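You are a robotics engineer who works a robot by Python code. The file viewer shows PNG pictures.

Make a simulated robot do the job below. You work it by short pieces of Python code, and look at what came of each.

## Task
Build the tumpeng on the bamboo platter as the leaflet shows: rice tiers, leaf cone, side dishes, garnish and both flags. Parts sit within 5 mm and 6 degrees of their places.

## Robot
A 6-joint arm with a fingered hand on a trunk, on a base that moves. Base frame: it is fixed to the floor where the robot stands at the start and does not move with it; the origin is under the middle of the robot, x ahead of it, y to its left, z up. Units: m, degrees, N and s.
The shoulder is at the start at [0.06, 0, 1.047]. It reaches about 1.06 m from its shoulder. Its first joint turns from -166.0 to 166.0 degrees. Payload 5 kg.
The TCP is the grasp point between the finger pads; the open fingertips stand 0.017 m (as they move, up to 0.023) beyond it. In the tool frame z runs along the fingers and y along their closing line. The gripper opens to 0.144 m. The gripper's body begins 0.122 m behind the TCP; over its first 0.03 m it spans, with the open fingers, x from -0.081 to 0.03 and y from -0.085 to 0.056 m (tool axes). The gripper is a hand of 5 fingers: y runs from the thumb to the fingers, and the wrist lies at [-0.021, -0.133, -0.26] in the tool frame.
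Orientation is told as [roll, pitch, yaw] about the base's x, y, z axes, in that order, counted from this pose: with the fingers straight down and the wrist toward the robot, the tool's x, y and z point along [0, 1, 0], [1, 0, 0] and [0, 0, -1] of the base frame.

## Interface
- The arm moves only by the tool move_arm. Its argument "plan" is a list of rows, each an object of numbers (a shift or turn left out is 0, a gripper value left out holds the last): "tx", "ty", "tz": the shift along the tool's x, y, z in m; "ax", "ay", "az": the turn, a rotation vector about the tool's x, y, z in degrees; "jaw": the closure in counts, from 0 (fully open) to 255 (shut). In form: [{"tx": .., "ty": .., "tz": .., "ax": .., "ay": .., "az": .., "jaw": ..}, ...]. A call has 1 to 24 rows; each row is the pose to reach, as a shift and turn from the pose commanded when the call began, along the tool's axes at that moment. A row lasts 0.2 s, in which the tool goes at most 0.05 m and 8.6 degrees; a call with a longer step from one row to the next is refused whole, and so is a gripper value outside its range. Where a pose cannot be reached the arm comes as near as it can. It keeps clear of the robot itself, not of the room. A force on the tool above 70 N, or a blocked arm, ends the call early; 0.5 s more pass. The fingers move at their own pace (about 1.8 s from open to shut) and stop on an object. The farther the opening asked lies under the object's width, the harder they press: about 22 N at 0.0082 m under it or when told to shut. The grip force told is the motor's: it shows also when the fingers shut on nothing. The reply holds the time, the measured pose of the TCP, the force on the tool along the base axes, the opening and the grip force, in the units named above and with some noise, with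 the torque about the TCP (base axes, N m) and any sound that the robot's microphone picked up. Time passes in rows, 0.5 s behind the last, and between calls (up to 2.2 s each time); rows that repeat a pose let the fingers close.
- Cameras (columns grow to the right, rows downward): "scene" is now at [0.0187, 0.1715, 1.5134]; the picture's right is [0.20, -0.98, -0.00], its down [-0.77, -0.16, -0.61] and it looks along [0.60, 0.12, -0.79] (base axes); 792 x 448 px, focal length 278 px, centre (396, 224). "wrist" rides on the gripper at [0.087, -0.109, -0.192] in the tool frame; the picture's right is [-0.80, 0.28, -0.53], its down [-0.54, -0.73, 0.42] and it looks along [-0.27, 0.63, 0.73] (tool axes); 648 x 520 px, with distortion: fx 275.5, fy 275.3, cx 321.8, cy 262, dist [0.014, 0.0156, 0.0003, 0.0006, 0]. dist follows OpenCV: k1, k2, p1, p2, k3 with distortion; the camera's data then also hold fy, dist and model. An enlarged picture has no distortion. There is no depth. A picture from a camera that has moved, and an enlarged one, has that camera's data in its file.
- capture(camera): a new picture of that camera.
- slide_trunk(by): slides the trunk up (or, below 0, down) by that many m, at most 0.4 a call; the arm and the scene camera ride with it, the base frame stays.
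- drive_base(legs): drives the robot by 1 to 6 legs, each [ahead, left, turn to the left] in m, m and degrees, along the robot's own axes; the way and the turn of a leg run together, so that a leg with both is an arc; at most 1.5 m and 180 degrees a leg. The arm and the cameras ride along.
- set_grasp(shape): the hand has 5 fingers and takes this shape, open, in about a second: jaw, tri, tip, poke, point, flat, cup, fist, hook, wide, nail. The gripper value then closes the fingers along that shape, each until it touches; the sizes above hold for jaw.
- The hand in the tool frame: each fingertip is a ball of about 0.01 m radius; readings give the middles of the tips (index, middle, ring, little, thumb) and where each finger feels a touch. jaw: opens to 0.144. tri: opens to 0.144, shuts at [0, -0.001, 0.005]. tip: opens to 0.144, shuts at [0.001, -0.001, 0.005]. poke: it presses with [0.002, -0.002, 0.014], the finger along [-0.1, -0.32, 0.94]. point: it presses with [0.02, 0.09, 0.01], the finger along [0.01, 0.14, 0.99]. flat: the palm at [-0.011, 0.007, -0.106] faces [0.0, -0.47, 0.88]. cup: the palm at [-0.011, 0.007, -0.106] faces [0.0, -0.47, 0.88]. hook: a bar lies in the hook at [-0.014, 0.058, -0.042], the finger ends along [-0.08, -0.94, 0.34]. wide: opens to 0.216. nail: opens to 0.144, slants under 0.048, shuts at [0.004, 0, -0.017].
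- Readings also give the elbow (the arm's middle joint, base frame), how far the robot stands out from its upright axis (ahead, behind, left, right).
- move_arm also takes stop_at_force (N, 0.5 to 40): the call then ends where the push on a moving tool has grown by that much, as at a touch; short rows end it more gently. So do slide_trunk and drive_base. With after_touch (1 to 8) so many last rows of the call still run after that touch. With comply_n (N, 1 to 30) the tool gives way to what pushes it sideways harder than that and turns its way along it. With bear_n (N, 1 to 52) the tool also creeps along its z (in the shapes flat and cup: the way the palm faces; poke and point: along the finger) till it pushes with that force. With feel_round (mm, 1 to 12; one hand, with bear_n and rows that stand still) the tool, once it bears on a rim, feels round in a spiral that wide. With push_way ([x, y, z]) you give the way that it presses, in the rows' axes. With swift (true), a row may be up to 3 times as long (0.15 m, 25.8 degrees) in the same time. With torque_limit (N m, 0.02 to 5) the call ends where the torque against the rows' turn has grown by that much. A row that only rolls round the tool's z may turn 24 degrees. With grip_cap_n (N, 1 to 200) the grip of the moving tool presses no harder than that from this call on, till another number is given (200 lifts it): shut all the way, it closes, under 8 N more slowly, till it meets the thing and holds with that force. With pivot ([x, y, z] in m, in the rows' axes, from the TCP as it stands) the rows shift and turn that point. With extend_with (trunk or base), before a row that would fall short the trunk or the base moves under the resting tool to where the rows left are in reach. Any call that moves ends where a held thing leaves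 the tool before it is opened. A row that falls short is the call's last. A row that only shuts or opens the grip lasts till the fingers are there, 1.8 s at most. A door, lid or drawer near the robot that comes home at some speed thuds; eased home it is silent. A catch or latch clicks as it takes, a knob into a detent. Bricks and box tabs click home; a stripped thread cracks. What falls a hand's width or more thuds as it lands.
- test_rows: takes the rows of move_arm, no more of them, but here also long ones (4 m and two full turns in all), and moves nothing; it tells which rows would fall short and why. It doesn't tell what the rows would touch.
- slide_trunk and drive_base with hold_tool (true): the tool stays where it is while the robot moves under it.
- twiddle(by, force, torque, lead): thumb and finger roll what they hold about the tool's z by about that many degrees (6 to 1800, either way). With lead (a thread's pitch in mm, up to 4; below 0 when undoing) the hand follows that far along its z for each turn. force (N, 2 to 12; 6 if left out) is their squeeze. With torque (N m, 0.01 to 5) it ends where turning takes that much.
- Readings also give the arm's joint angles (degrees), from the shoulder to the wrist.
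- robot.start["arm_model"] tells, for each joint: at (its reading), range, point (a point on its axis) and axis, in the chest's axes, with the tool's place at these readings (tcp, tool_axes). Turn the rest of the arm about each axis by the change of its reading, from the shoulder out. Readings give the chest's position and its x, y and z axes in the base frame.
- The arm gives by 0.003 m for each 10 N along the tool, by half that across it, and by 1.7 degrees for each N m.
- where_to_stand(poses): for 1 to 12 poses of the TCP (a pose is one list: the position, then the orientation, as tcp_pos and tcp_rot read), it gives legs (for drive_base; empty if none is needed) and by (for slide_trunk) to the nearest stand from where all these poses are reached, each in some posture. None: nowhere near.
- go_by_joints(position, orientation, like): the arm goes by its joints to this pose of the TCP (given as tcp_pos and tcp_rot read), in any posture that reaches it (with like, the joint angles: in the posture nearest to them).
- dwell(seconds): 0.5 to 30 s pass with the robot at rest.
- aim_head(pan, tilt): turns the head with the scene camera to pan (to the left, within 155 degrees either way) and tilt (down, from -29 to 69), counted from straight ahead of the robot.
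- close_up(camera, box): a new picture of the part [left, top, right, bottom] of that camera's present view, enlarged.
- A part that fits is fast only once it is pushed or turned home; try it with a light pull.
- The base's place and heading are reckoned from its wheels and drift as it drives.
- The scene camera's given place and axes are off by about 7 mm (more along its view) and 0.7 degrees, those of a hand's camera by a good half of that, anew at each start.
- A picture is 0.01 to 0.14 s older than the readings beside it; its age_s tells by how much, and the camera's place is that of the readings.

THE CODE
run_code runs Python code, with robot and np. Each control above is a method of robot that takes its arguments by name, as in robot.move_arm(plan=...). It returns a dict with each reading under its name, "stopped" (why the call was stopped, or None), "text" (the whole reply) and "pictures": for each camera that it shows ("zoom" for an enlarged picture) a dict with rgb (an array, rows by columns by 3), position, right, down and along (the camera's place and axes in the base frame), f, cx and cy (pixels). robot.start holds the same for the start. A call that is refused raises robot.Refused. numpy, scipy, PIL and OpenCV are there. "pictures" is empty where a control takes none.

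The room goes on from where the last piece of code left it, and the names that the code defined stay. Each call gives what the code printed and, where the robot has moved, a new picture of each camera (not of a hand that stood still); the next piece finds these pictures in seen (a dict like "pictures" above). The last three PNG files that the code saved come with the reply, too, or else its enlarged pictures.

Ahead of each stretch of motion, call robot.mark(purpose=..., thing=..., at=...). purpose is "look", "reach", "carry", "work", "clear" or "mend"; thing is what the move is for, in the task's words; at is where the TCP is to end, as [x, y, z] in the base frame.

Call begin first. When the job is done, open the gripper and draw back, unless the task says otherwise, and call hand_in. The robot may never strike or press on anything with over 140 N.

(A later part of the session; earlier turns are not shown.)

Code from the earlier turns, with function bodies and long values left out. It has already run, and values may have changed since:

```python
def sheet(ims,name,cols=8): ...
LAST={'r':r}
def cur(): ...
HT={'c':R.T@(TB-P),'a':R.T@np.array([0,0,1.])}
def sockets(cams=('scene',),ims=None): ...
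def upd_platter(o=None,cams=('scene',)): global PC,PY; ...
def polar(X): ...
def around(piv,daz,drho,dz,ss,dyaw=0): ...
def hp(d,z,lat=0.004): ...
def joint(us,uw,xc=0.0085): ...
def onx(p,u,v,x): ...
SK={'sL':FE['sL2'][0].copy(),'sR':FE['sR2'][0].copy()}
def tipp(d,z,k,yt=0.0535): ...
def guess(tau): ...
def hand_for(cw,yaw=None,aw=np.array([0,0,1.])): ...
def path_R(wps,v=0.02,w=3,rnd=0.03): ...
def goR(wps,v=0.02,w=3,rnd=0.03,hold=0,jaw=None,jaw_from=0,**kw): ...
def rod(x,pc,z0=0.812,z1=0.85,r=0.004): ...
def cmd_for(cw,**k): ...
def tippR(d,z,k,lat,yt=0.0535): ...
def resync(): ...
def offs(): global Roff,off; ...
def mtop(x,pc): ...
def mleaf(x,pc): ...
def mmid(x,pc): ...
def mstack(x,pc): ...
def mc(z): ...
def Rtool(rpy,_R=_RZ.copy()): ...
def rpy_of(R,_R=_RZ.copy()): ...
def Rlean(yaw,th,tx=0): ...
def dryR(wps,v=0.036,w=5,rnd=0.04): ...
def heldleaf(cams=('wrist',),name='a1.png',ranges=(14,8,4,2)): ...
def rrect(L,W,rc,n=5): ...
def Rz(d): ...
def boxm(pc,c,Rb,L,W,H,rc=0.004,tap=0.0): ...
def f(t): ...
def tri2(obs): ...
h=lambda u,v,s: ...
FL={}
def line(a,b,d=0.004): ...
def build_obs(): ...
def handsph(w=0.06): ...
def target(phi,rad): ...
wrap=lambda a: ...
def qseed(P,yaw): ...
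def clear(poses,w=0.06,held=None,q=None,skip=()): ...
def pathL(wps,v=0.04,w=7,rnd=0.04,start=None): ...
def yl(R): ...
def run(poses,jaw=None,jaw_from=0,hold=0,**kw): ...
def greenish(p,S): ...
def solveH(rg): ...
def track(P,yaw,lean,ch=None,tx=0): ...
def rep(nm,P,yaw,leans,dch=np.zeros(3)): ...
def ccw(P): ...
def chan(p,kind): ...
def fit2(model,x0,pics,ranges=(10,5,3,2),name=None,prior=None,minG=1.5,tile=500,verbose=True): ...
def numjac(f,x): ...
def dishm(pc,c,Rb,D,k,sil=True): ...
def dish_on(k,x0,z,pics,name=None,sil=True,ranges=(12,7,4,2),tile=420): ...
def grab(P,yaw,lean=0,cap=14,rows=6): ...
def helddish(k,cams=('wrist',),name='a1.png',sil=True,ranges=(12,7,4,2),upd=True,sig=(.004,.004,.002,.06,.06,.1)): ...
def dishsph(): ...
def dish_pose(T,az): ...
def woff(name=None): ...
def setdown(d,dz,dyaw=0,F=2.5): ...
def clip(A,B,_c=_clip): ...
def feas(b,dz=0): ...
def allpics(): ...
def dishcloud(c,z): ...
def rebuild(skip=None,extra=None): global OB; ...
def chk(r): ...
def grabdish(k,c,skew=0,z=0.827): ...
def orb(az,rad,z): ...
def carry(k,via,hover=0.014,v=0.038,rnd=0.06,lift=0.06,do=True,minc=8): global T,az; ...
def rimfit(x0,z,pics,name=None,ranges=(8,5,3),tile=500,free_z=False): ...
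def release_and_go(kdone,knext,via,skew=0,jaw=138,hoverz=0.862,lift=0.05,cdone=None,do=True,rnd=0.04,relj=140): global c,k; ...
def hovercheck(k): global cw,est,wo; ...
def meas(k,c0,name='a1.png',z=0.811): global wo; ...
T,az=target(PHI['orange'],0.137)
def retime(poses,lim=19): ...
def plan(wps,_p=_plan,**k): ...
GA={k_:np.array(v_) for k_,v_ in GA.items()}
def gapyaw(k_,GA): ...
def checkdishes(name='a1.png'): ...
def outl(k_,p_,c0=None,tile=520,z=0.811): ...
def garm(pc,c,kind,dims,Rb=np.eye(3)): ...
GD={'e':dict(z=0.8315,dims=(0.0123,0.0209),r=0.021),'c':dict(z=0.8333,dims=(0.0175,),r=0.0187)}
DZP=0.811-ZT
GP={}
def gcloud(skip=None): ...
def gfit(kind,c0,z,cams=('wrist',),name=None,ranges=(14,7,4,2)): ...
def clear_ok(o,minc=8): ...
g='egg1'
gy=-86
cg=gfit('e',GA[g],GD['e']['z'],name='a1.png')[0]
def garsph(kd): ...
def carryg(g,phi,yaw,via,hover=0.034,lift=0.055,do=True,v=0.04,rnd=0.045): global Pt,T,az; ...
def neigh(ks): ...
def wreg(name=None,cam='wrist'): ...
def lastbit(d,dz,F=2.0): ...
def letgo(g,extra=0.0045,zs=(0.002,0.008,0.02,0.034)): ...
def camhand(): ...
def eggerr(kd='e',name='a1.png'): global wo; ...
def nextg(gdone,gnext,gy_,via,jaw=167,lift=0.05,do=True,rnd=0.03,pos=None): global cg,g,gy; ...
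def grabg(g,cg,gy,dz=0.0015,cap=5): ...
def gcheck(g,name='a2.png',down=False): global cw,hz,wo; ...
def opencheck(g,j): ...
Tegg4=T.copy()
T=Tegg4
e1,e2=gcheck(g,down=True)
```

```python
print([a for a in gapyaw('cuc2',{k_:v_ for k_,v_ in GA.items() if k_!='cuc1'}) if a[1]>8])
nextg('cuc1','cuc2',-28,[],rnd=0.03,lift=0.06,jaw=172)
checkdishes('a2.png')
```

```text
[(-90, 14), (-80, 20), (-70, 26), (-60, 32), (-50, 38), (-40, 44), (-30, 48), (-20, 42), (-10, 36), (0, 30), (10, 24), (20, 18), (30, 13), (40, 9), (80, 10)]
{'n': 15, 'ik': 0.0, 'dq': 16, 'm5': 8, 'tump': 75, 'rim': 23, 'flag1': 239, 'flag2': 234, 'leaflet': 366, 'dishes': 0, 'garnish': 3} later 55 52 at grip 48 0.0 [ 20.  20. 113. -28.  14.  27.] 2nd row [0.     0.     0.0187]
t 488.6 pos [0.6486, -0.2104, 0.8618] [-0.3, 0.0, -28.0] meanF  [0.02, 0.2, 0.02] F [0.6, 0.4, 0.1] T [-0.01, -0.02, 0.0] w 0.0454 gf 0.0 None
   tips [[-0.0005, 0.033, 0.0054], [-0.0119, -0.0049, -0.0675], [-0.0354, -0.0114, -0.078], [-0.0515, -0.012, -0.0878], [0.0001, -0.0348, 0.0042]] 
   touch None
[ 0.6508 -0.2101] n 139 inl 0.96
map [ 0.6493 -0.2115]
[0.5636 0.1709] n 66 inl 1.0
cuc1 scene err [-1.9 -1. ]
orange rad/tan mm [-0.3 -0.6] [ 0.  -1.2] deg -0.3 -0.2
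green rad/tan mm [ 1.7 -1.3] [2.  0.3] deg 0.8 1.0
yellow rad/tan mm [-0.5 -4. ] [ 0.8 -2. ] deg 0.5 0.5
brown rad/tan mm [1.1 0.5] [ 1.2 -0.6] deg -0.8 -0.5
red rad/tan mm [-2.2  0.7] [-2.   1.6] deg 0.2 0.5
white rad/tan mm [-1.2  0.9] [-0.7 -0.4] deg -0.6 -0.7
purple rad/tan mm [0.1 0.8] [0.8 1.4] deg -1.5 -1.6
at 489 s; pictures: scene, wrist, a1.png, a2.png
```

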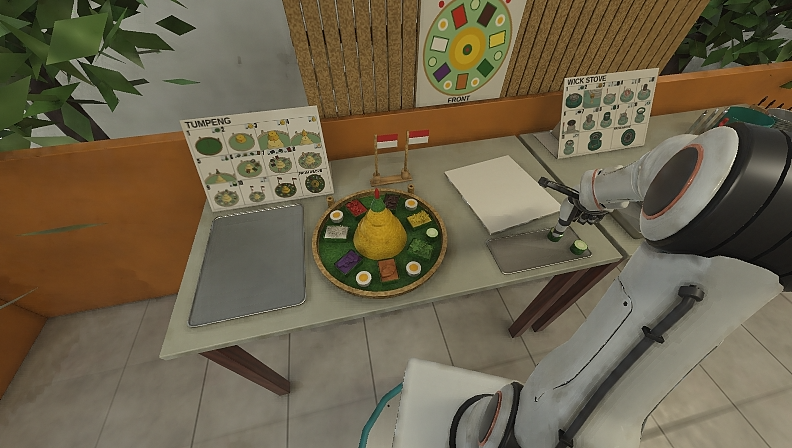

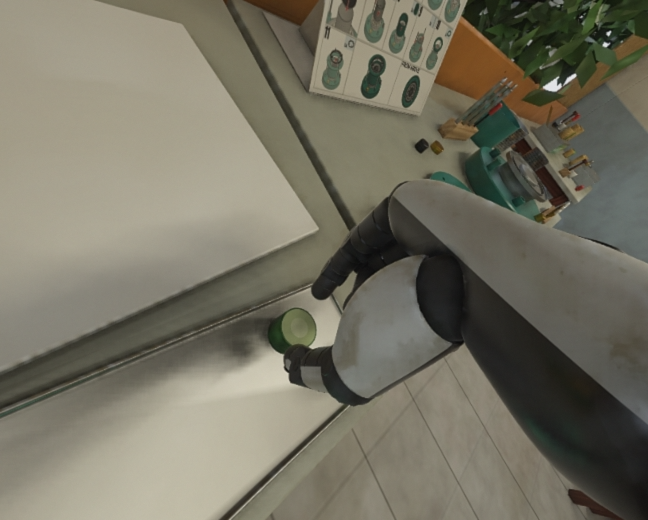

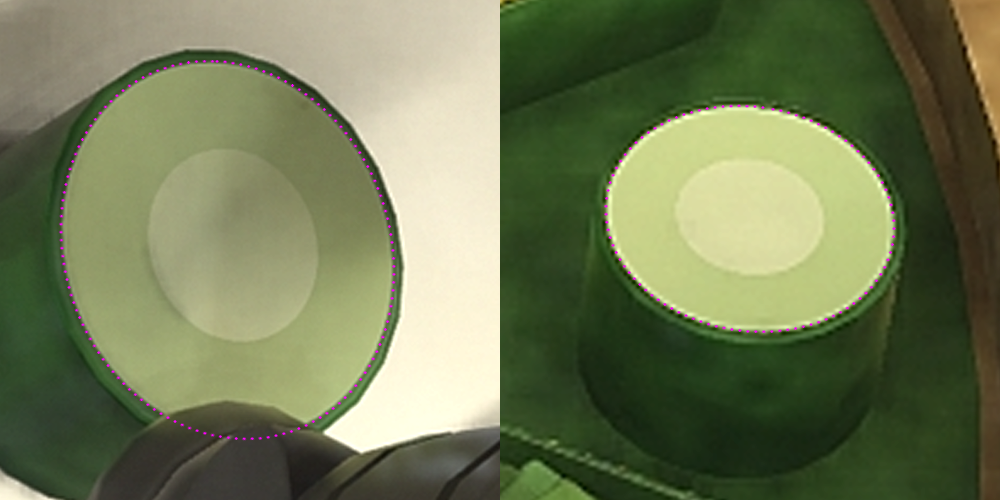

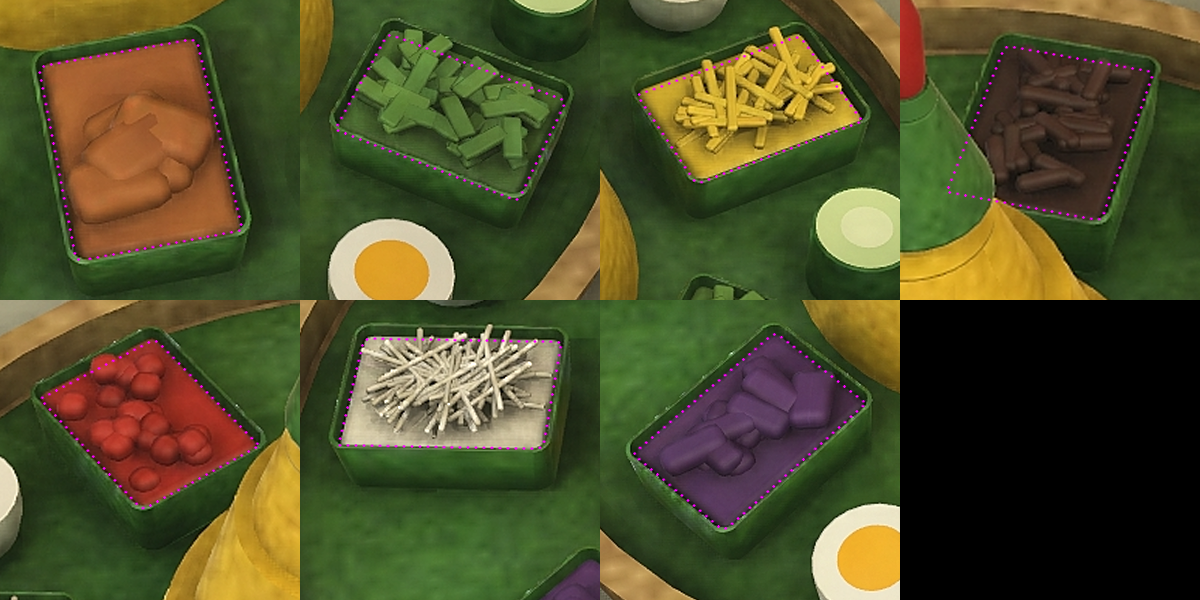

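```python
c_=grabg(g,cg,gy,dz=0.001)
if abs(HT['c'][0])<0.003 and LAST['r']['grasp_force']>3.5:
    if carryg(g,90,-66.3,[(orb(-25,0.165,0.925),-45),(orb(12,0.16,0.91),-62)],hover=0.014,v=0.042,rnd=0.035,lift=0.06): e1,e2=gcheck(g); neigh(('red','brown'))
```

```text
[ 0.6511 -0.2107] n 139 inl 0.98
t 491.1 pos [0.6499, -0.2126, 0.8353] [-0.3, 0.0, -28.0] meanF  [-0.03, -0.03, -0.1] F [0.5, 0.2, 0.0] T [-0.04, -0.03, -0.02] w 0.0366 gf 5.1 None
   tips [[0.0005, 0.0261, 0.0054], [-0.0118, -0.0052, -0.0772], [-0.0355, -0.0089, -0.0876], [-0.0508, -0.0103, -0.0956], [-0.0006, -0.0295, 0.0045]] 
   touch  [[0.0016, 0.0185, 0.0049], -, -, -, [-0.0009, -0.0183, 0.004]]
[ 0.6503 -0.2129] n 155 inl 0.98
top in tool [-0.     -0.      0.0013]
{'n': 19, 'ik': 0.0, 'dq': 14, 'm5': 13, 'tump': 50, 'rim': 16, 'flag1': 73, 'flag2': 96, 'leaflet': 82, 'dishes': 13, 'garnish': 33} [-43.  65.  36. -71. 112.  76.] 
 at place {'n': 1, 'ik': 0.0, 'dq': 2, 'm5': 111, 'tump': 44, 'rim': 22, 'flag1': 73, 'flag2': 116, 'leaflet': 75, 'dishes': 5, 'garnish': 67}
t 496.3 pos [0.6828, 0.3954, 0.8533] [-0.3, -0.3, -66.2] meanF  [0.09, 0.16, -0.63] F [0.5, -0.5, -0.3] T [0.01, 0.02, 0.02] w 0.0365 gf 4.7 None
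   tips [[0.0005, 0.0261, 0.0054], [-0.0122, -0.0039, -0.0809], [-0.0351, -0.0073, -0.091], [-0.0518, -0.0085, -0.0981], [-0.0006, -0.0295, 0.0045]] 
   touch  [[0.0001, 0.0179, 0.0052], -, -, -, [-0.0017, -0.0198, 0.0039]]
[0.6837 0.3957] n 156 inl 0.86
[0.6836 0.3949] n 2 inl 1.0
wrist offsets mm [('stack', array([-0.7,  1.5])), ('sR', array([-0.7,  0.8]))]
height 12.5 err mm wrist [ 1.3 -1.3] scene [ 0.6 -0.9] cmd [-0. -0.] slip [0.  0.7]
red rad/tan mm [-0.  -1.3] [ 1.2 -0.6] deg 0.1 0.2
brown rad/tan mm [1.3 1.2] [2.2 1.4] deg -0.9 -1.0
at 496 s; pictures: scene, wrist, a1.png, a2.png, a3.png
```

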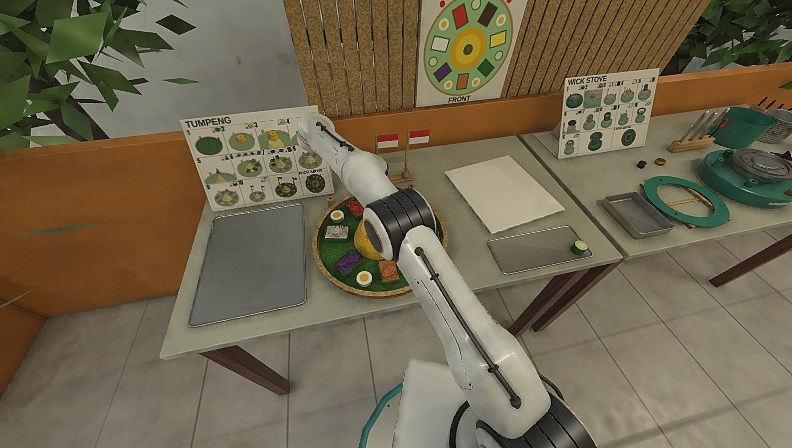

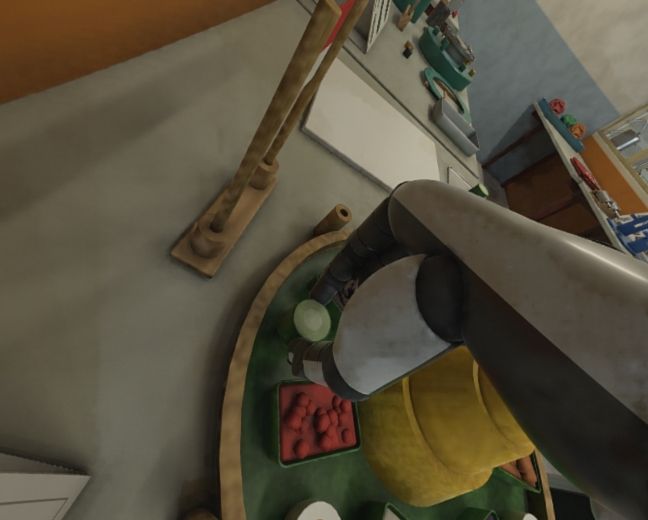

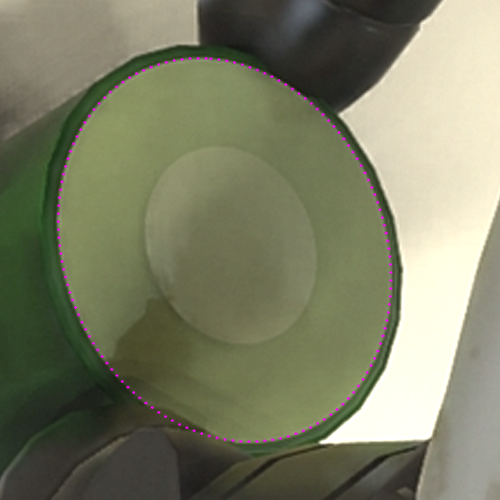

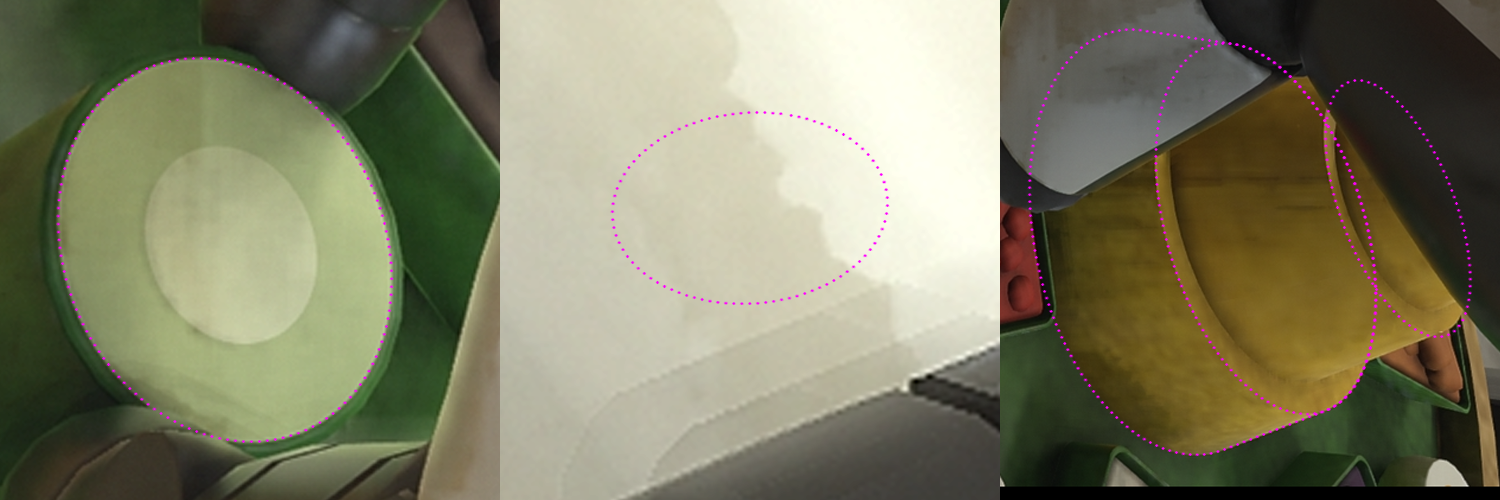

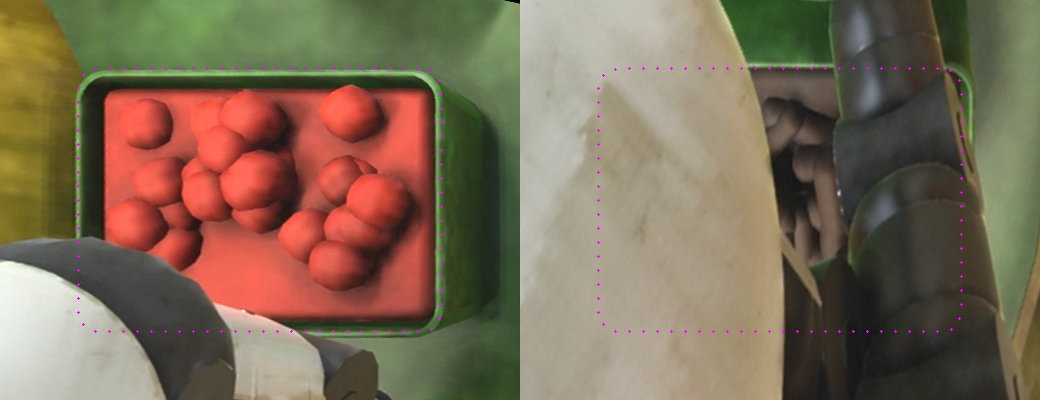

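```python
import inspect
print(g,T,hz,e1,cur())
```

```text
cuc2 [0.6831 0.3958 0.8396] 0.012538858906262162 [ 0.0013 -0.0013] (array([0.6828, 0.3954, 0.8533]), array([[ 0.915 ,  0.4035, -0.0027],
       [ 0.4035, -0.9149, -0.0069],
       [-0.0052,  0.0052, -1.    ]]))
at 496 s; pictures: none, as the robot has not moved
```

```python
r=lastbit(-e1*0.8,hz); e1,e2=gcheck(g,down=True)
```

```text
t 498.5 pos [0.6823, 0.3979, 0.84] [-0.3, -0.3, -66.2] meanF None F [0.0, -0.1, 0.2] T [0.0, 0.02, 0.02] w 0.0366 gf 4.7 stopped in row 8: the force on the tool changed by as much as was asked; the commanded pose now lies on the row's line, as far along as the tool got
   tips [[0.0005, 0.0261, 0.0054], [-0.0122, -0.0039, -0.0809], [-0.0351, -0.0073, -0.091], [-0.0518, -0.0085, -0.0981], [-0.0017, -0.028, 0.0038]] 
   touch  [[0.0006, 0.0176, 0.0053], -, -, -, [-0.0016, -0.0189, 0.0038]]
[0.6832 0.3965] n 157 inl 0.9
[0.6832 0.3965] n 2 inl 1.0
wrist offsets mm [('stack', array([0.6, 1.5])), ('sR', array([1. , 0.9]))]
height -1.3 err mm wrist [-0.6 -0.5] scene [0.2 0.7] cmd [-0.8  2.1] slip [-0. -0.]
at 498 s; pictures: scene, wrist, a2.png
```

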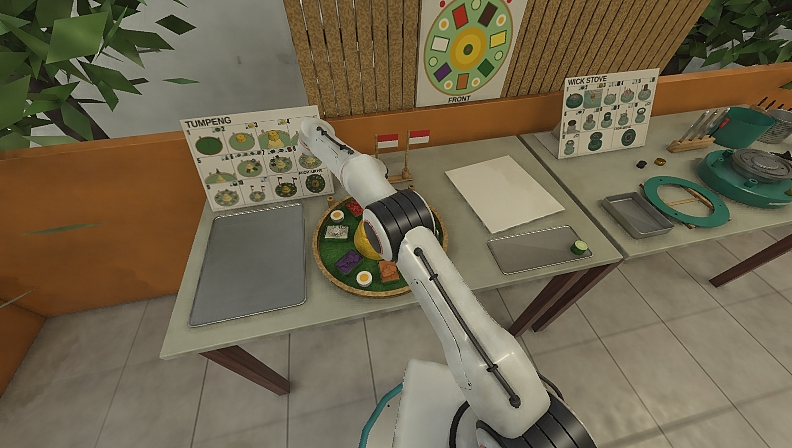

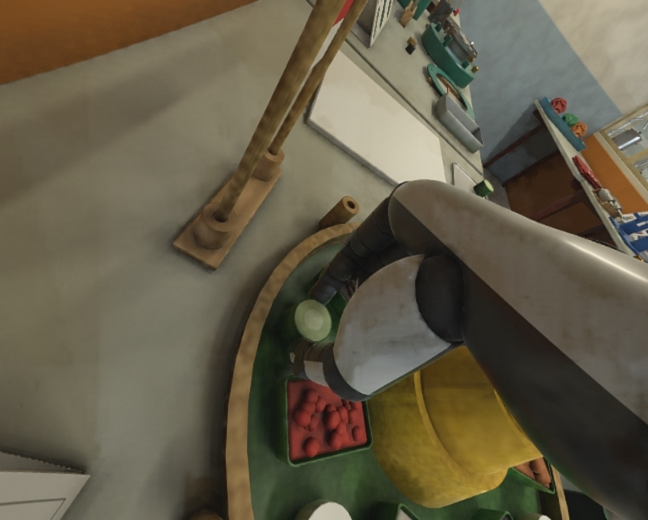

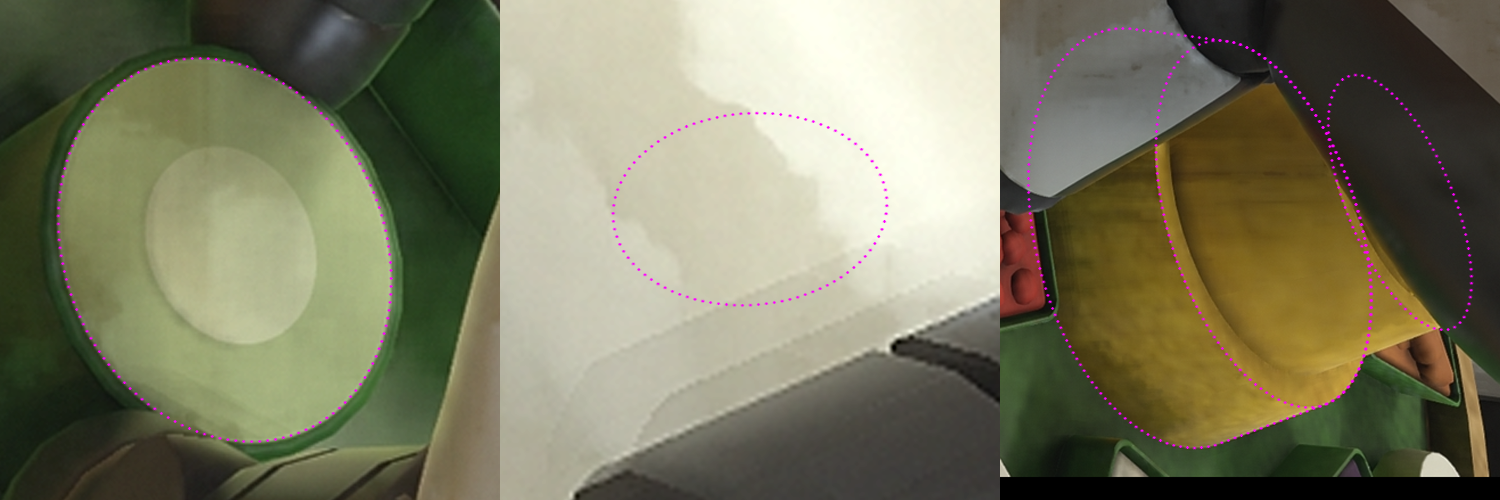

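```python
WF0=robot.capture(camera='wrist')['pictures']['wrist']; WF0_pose=(cur(),camhand())
e=opencheck(g,184); print(e)
ok=nextg('cuc2','cuc3',-20,[(orb(12,0.16,0.91),-62),(orb(-25,0.165,0.925),-45)],jaw=172,lift=0.06,do=False)
```

```text
w 0.0381 [-0.0007, 0.0275, 0.0053] [-0.0019, -0.03, 0.0042] None
wrist offsets mm [('stack', array([0.6, 1.6])), ('sR', array([0.9, 1. ]))]
[0.6835 0.398 ] n 160 inl 1.0
err mm [-0.3  1. ]
[-0.0003  0.001 ]
{'n': 21, 'ik': 0.0, 'dq': 19, 'm5': 15, 'tump': 47, 'rim': 22, 'flag1': 73, 'flag2': 96, 'leaflet': 75, 'dishes': 1, 'garnish': 2} later 52 57 at grip 323 0.0 [ 31.  19. 114.  27.  15. -43.] 2nd row [0.     0.     0.0213]
not run
at 499 s; pictures: scene, wrist, a2.png
```

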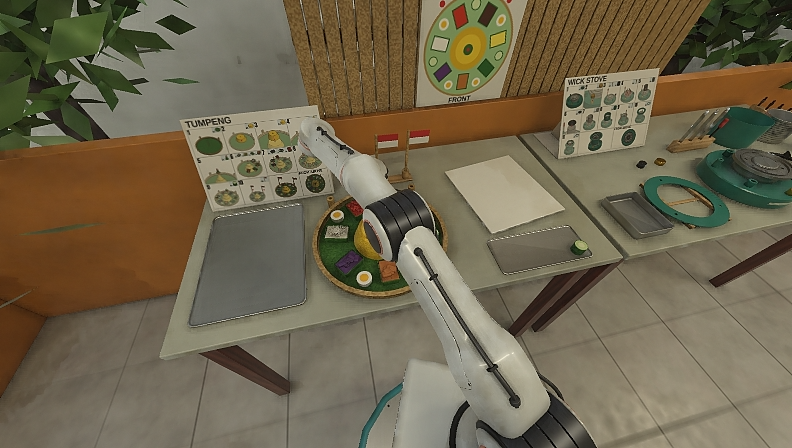

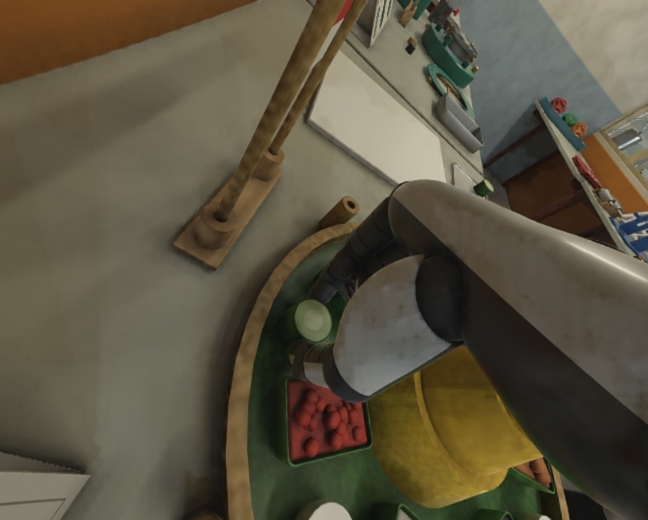

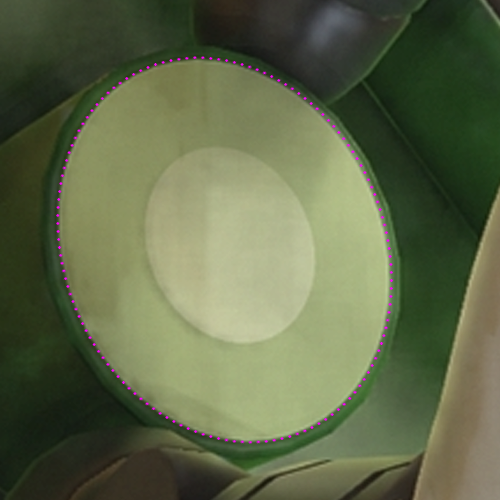

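```python
ok=nextg(None,'cuc3',-20,[(orb(12,0.16,0.91),-62),(orb(-25,0.165,0.925),-45)],jaw=172,lift=0.06,do=True)
if ok:
    ims=[]; b=gfit('c',GP['cuc2'],GD['c']['z']+DZP,('scene',),ims)[0]; print('cuc2 scene err',((b-GP['cuc2'])*1000).round(1)); sheet(ims,'a2.png',1)
```

```text
{'n': 21, 'ik': 0.0, 'dq': 19, 'm5': 15, 'tump': 47, 'rim': 22, 'flag1': 73, 'flag2': 96, 'leaflet': 75, 'dishes': 1, 'garnish': 2} later 52 57 at grip 323 0.0 [ 31.  19. 114.  27.  15. -43.] 2nd row [0.     0.     0.0213]
t 504.6 pos [0.6109, -0.2723, 0.8559] [0.1, -0.1, -20.0] meanF  [-0.13, 0.12, -0.06] F [0.3, 0.4, -0.4] T [-0.02, 0.03, 0.05] w 0.0486 gf 0.1 None
   tips [[0.0012, 0.0334, 0.0059], [-0.0126, -0.0054, -0.0679], [-0.0348, -0.0093, -0.0781], [-0.0517, -0.0119, -0.0883], [-0.0002, -0.0347, 0.0039]] 
   touch None
[ 0.6121 -0.2729] n 146 inl 0.99
map [ 0.6113 -0.2729]
[0.6811 0.3966] n 40 inl 0.97
cuc2 scene err [-2.   0.8]
at 505 s; pictures: scene, wrist, a1.png, a2.png
```

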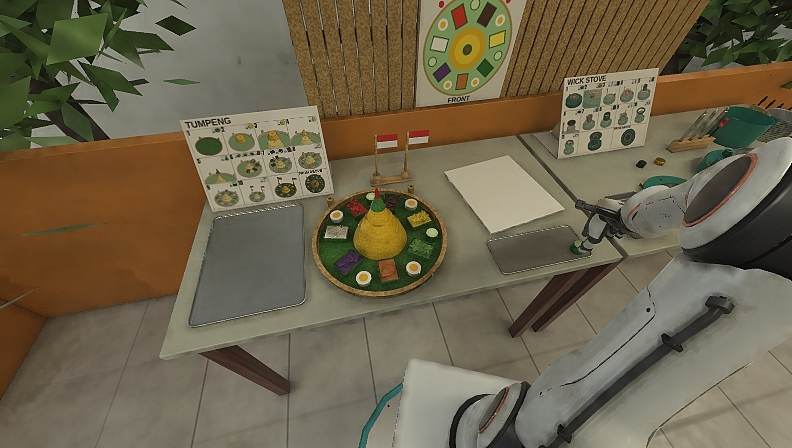

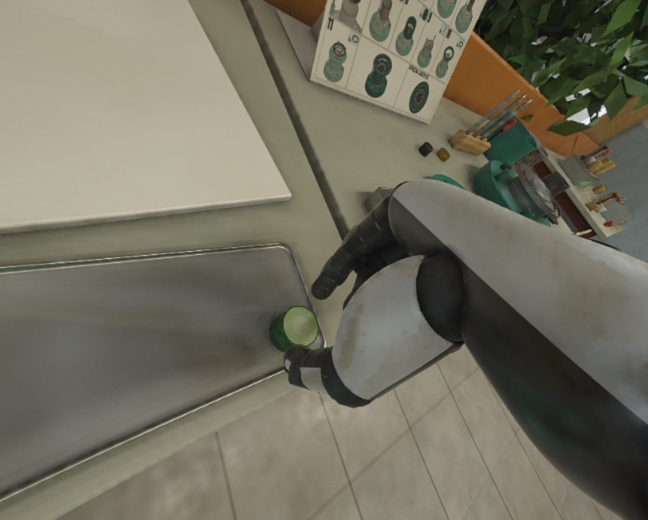

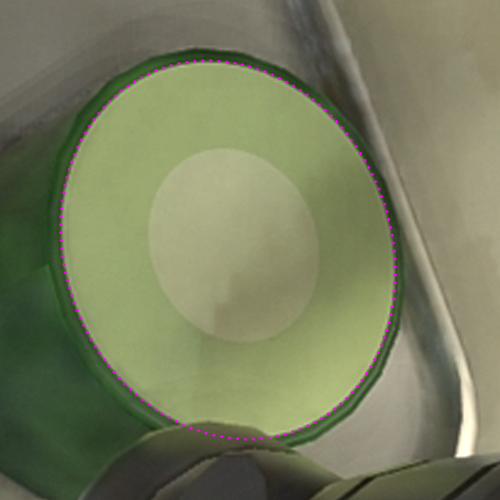

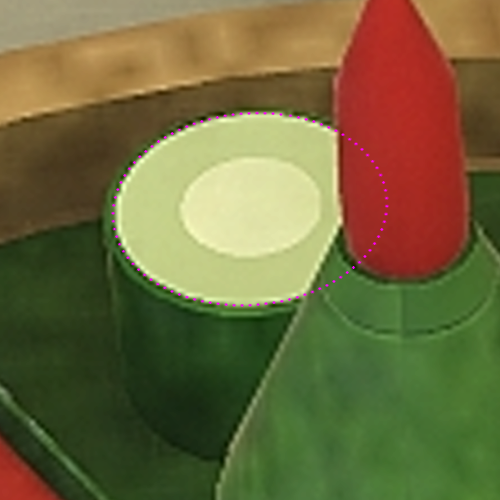

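```python
print(FL,SK)
SF={}
SF['flags']=robot.close_up(camera='scene',box=[345,115,465,200])['pictures']['zoom']
SF['leaf']=robot.close_up(camera='scene',box=[200,160,335,215])['pictures']['zoom']
SF['plan']=robot.close_up(camera='scene',box=[400,0,540,110])['pictures']['zoom']
from PIL import Image
for k in SF: Image.fromarray(SF[k]['rgb']).save(f's_{k}.png')
```

```text
{'top1': array([0.7947, 0.4015, 1.0098]), 'top2': array([0.8403, 0.302 , 1.0096]), 'c1t': array([0.8259, 0.3338, 1.0024]), 'c1b': array([0.826 , 0.3351, 0.9521]), 'c2t': array([0.8719, 0.2342, 1.0019]), 'c2b': array([0.8709, 0.2355, 0.9524]), 'h1': array([0.7945, 0.4078, 0.841 ]), 'h2': array([0.8396, 0.3079, 0.8414]), 'sR': array([0.7448, 0.269 , 0.8512])} {'sL': array([0.6327, 0.5288, 0.8501]), 'sR': array([0.747 , 0.2688, 0.8501])}
at 505 s; pictures: s_flags.png, s_leaf.png, s_plan.png
```

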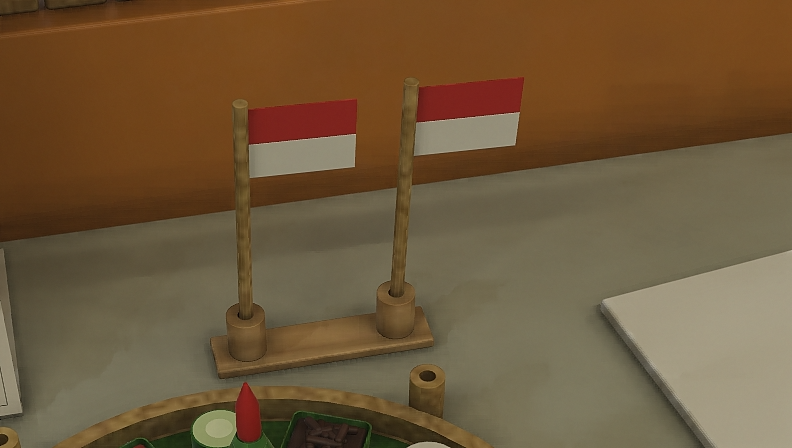

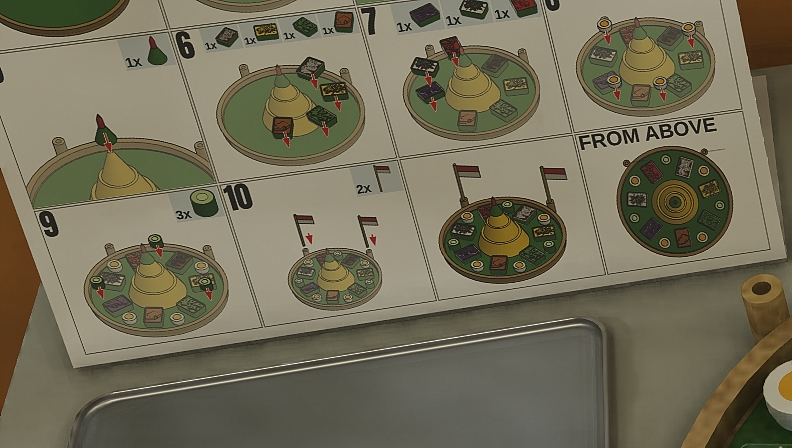

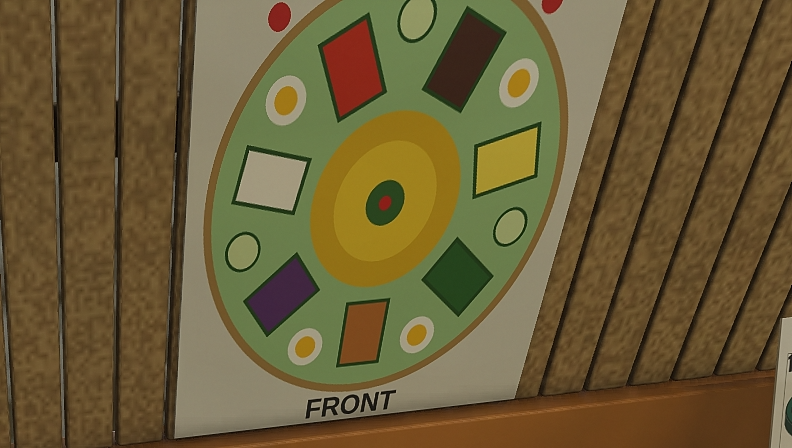

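```python
c2=grabg(g,cg,gy,dz=0.001)
for via in ([[(orb(-95,0.30,0.925),-10),(orb(-150,0.19,0.925),10),(orb(165,0.17,0.92),30)]],):
    ok=carryg(g,-167.143,36.6,via[0],hover=0.014,do=False)
print(T,az)
```

```text
[ 0.6126 -0.2737] n 145 inl 0.98
t 507.6 pos [0.6114, -0.2743, 0.8344] [0.1, -0.1, -20.0] meanF  [-0.06, 0.16, -0.03] F [0.2, 0.2, -0.5] T [-0.02, 0.0, 0.03] w 0.0321 gf 5.4 None
   tips [[0.0002, 0.0261, 0.0062], [-0.0119, -0.0053, -0.0782], [-0.0353, -0.009, -0.0876], [-0.052, -0.0086, -0.0963], [-0.0001, -0.0277, 0.0038]] 
   touch  [[0.0007, 0.0168, 0.0059], -, -, -, [0.0001, -0.0185, 0.0041]]
[ 0.6128 -0.2732] n 153 inl 0.95
top in tool [ 0.0001 -0.0001  0.0018]
{'n': 24, 'ik': 2.5, 'dq': 12, 'm5': 14, 'tump': 50, 'rim': 16, 'flag1': 270, 'flag2': 337, 'leaflet': 227, 'dishes': 12, 'garnish': 50} [-53.  17. 118. -49.  16.  54.] 
 at place {'n': 1, 'ik': 0.0, 'dq': 6, 'm5': 15, 'tump': 44, 'rim': 22, 'flag1': 269, 'flag2': 337, 'leaflet': 222, 'dishes': 5, 'garnish': 67}
not run
[0.4387 0.4606 0.8396] -233.40800749664407
at 508 s; pictures: scene, wrist, a1.png
```

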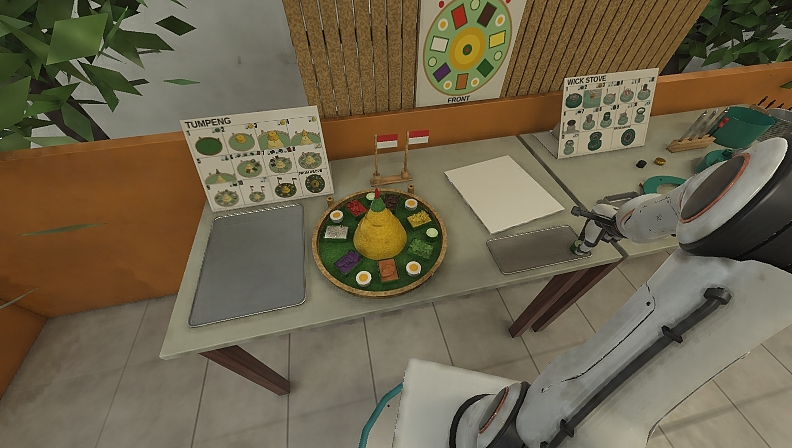

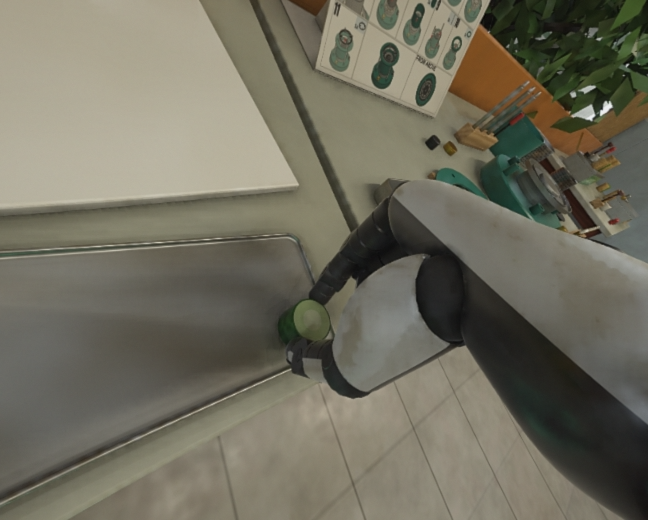

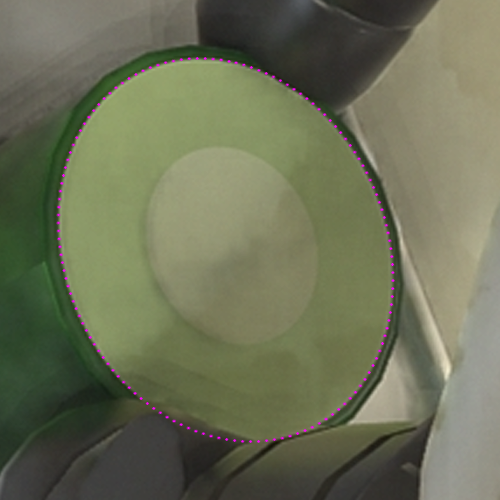

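```python
for via in ([(orb(-95,0.30,0.925),-10),(orb(-150,0.17,0.925),10),(orb(165,0.16,0.92),30)],
            [(orb(-95,0.30,0.925),-5),(orb(-150,0.17,0.925),25),(orb(165,0.16,0.92),36.6)],
            [(orb(-95,0.30,0.91),-5),(orb(-150,0.19,0.91),25),(orb(165,0.17,0.905),36.6)],):
    ok=carryg(g,-167.143,36.6,via,hover=0.014,do=False)
```

```text
{'n': 24, 'ik': 0.0, 'dq': 11, 'm5': 14, 'tump': 47, 'rim': 16, 'flag1': 270, 'flag2': 337, 'leaflet': 227, 'dishes': 12, 'garnish': 50} [-53.  17. 118. -49.  16.  54.] 
 at place {'n': 1, 'ik': 0.0, 'dq': 6, 'm5': 15, 'tump': 44, 'rim': 22, 'flag1': 269, 'flag2': 337, 'leaflet': 222, 'dishes': 5, 'garnish': 67}
not run
{'n': 24, 'ik': 0.0, 'dq': 10, 'm5': 14, 'tump': 48, 'rim': 16, 'flag1': 270, 'flag2': 337, 'leaflet': 227, 'dishes': 12, 'garnish': 50} [-53.  17. 118. -49.  16.  54.] 
 at place {'n': 1, 'ik': 0.0, 'dq': 6, 'm5': 15, 'tump': 44, 'rim': 22, 'flag1': 269, 'flag2': 337, 'leaflet': 222, 'dishes': 5, 'garnish': 67}
not run
{'n': 24, 'ik': 12.3, 'dq': 12, 'm5': 14, 'tump': 47, 'rim': 16, 'flag1': 270, 'flag2': 337, 'leaflet': 227, 'dishes': 12, 'garnish': 38} [-53.  17. 118. -49.  16.  54.] 
 at place {'n': 1, 'ik': 0.0, 'dq': 6, 'm5': 15, 'tump': 44, 'rim': 22, 'flag1': 269, 'flag2': 337, 'leaflet': 222, 'dishes': 5, 'garnish': 67}
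not run
at 508 s; pictures: none, as the robot has not moved
```

```python
ok=carryg(g,-167.143,36.6,[(orb(-95,0.30,0.93),-5),(orb(-150,0.17,0.935),25),(orb(165,0.16,0.925),36.6)],hover=0.014,do=True)
if ok: e1,e2=gcheck(g)
```

```text
{'n': 24, 'ik': 0.0, 'dq': 10, 'm5': 14, 'tump': 49, 'rim': 16, 'flag1': 270, 'flag2': 337, 'leaflet': 227, 'dishes': 12, 'garnish': 54} [-53.  17. 118. -49.  16.  54.] 
 at place {'n': 1, 'ik': 0.0, 'dq': 6, 'm5': 15, 'tump': 44, 'rim': 22, 'flag1': 269, 'flag2': 337, 'leaflet': 222, 'dishes': 5, 'garnish': 67}
t 514.8 pos [0.4382, 0.4604, 0.8559] [-0.2, -0.2, 36.7] meanF  [0.04, 0.25, -0.61] F [0.1, 0.7, 0.6] T [0.02, -0.01, 0.0] w 0.033 gf 5.2 None
   tips [[-0.0005, 0.0251, 0.0048], [-0.0123, -0.0034, -0.0813], [-0.0355, -0.0067, -0.0902], [-0.0525, -0.0072, -0.0979], [0.0018, -0.0286, 0.0046]] 
   touch  [[-0.0002, 0.0182, 0.0055], -, -, -, [-0.0005, -0.02, 0.0041]]
[0.4411 0.4596] n 135 inl 0.74
[0.4381 0.4589] n 21 inl 0.95
wrist offsets mm [('stack', array([ 0.7, -0.9]))]
height 13.8 err mm wrist [ 1.8 -0.1] scene [-0.5 -1.7] cmd [ 0. -0.] slip [ 0.4 -0.7]
at 515 s; pictures: scene, wrist, a2.png
```

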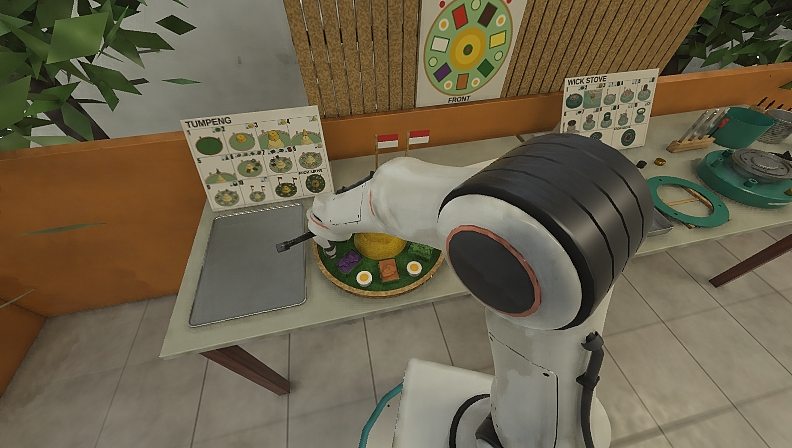

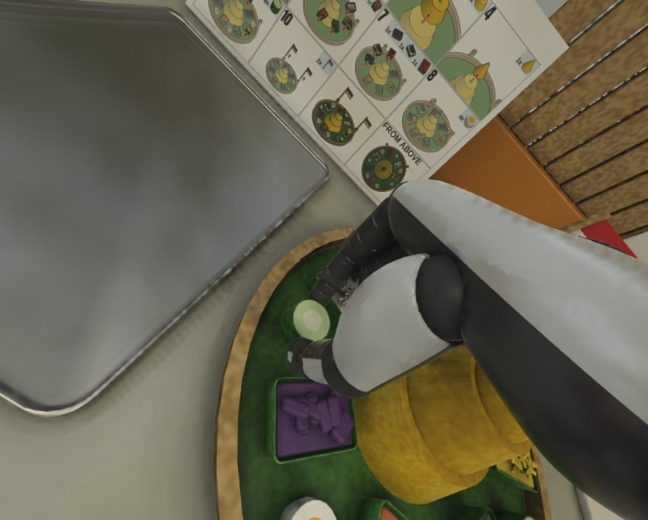

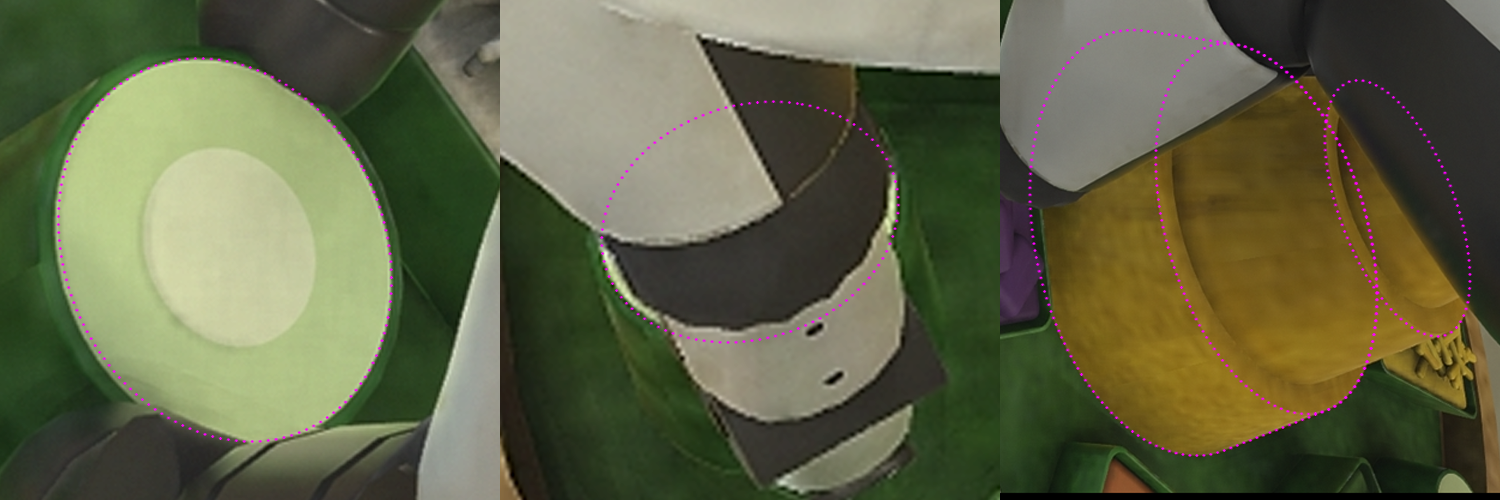

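```python
r=lastbit(-(0.7*e1+0.2*e2),hz); e1,e2=gcheck(g,down=True)
```

```text
t 516.6 pos [0.4371, 0.4596, 0.84] [-0.2, -0.2, 36.5] meanF None F [-0.6, -0.5, 0.6] T [0.01, 0.02, 0.02] w 0.033 gf 5.0 stopped in row 7: the force on the tool changed by as much as was asked; the commanded pose now lies on the row's line, as far along as the tool got
   tips [[-0.0007, 0.0253, 0.0052], [-0.0123, -0.0034, -0.0813], [-0.0355, -0.0067, -0.0902], [-0.0525, -0.0072, -0.0979], [0.0012, -0.0274, 0.0044]] 
   touch  [[0.0004, 0.0182, 0.0044], -, -, -, [0.0008, -0.0191, 0.005]]
[0.438  0.4618] n 154 inl 0.81
[0.4357 0.4587] n 23 inl 0.78
wrist offsets mm [('stack', array([-1.1,  1.4]))]
height -1.6 err mm wrist [ 0.5 -0.1] scene [-3.  -1.9] cmd [-1.7 -0.9] slip [-0.   0.1]
at 517 s; pictures: scene, wrist, a2.png
```

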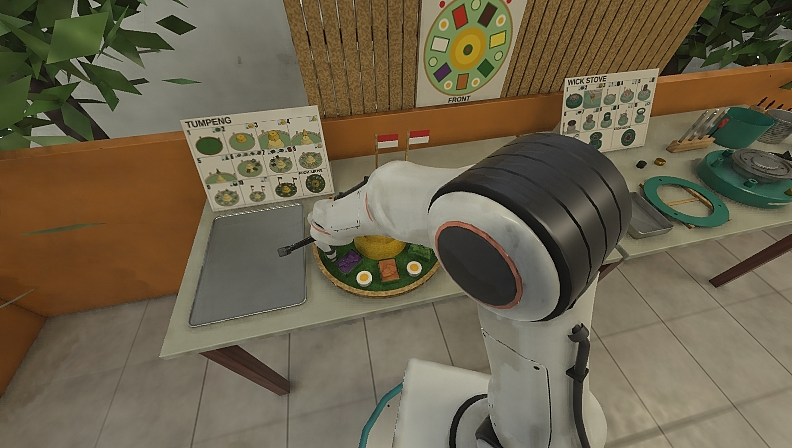

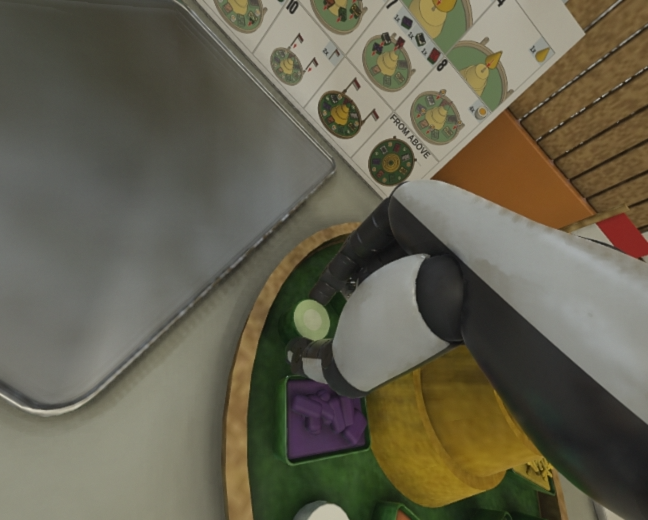

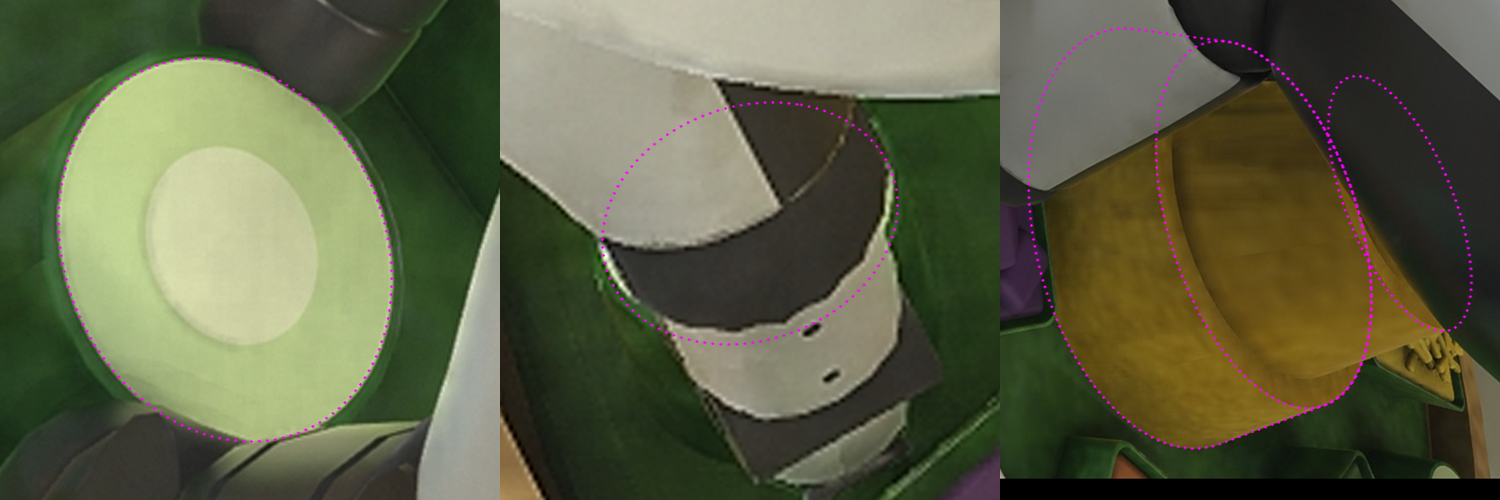

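```python
e=opencheck(g,184); print(e)
z1=robot.close_up(camera='wrist',box=[255,25,435,200])['pictures']['zoom']; Image.fromarray(z1['rgb']).save('l1.png')
z2=robot.close_up(camera='wrist',box=[335,110,445,200])['pictures']['zoom']; Image.fromarray(z2['rgb']).save('l2.png')
```

```text
w 0.0398 [-0.0001, 0.0293, 0.0053] [-0.0006, -0.0319, 0.0039] None
wrist offsets mm [('stack', array([-1.1,  1.3]))]
[0.4371 0.4618] n 164 inl 1.0
err mm [-0.5 -0. ]
[-0.0005 -0.    ]
at 518 s; pictures: scene, wrist, a2.png, l1.png, l2.png
```

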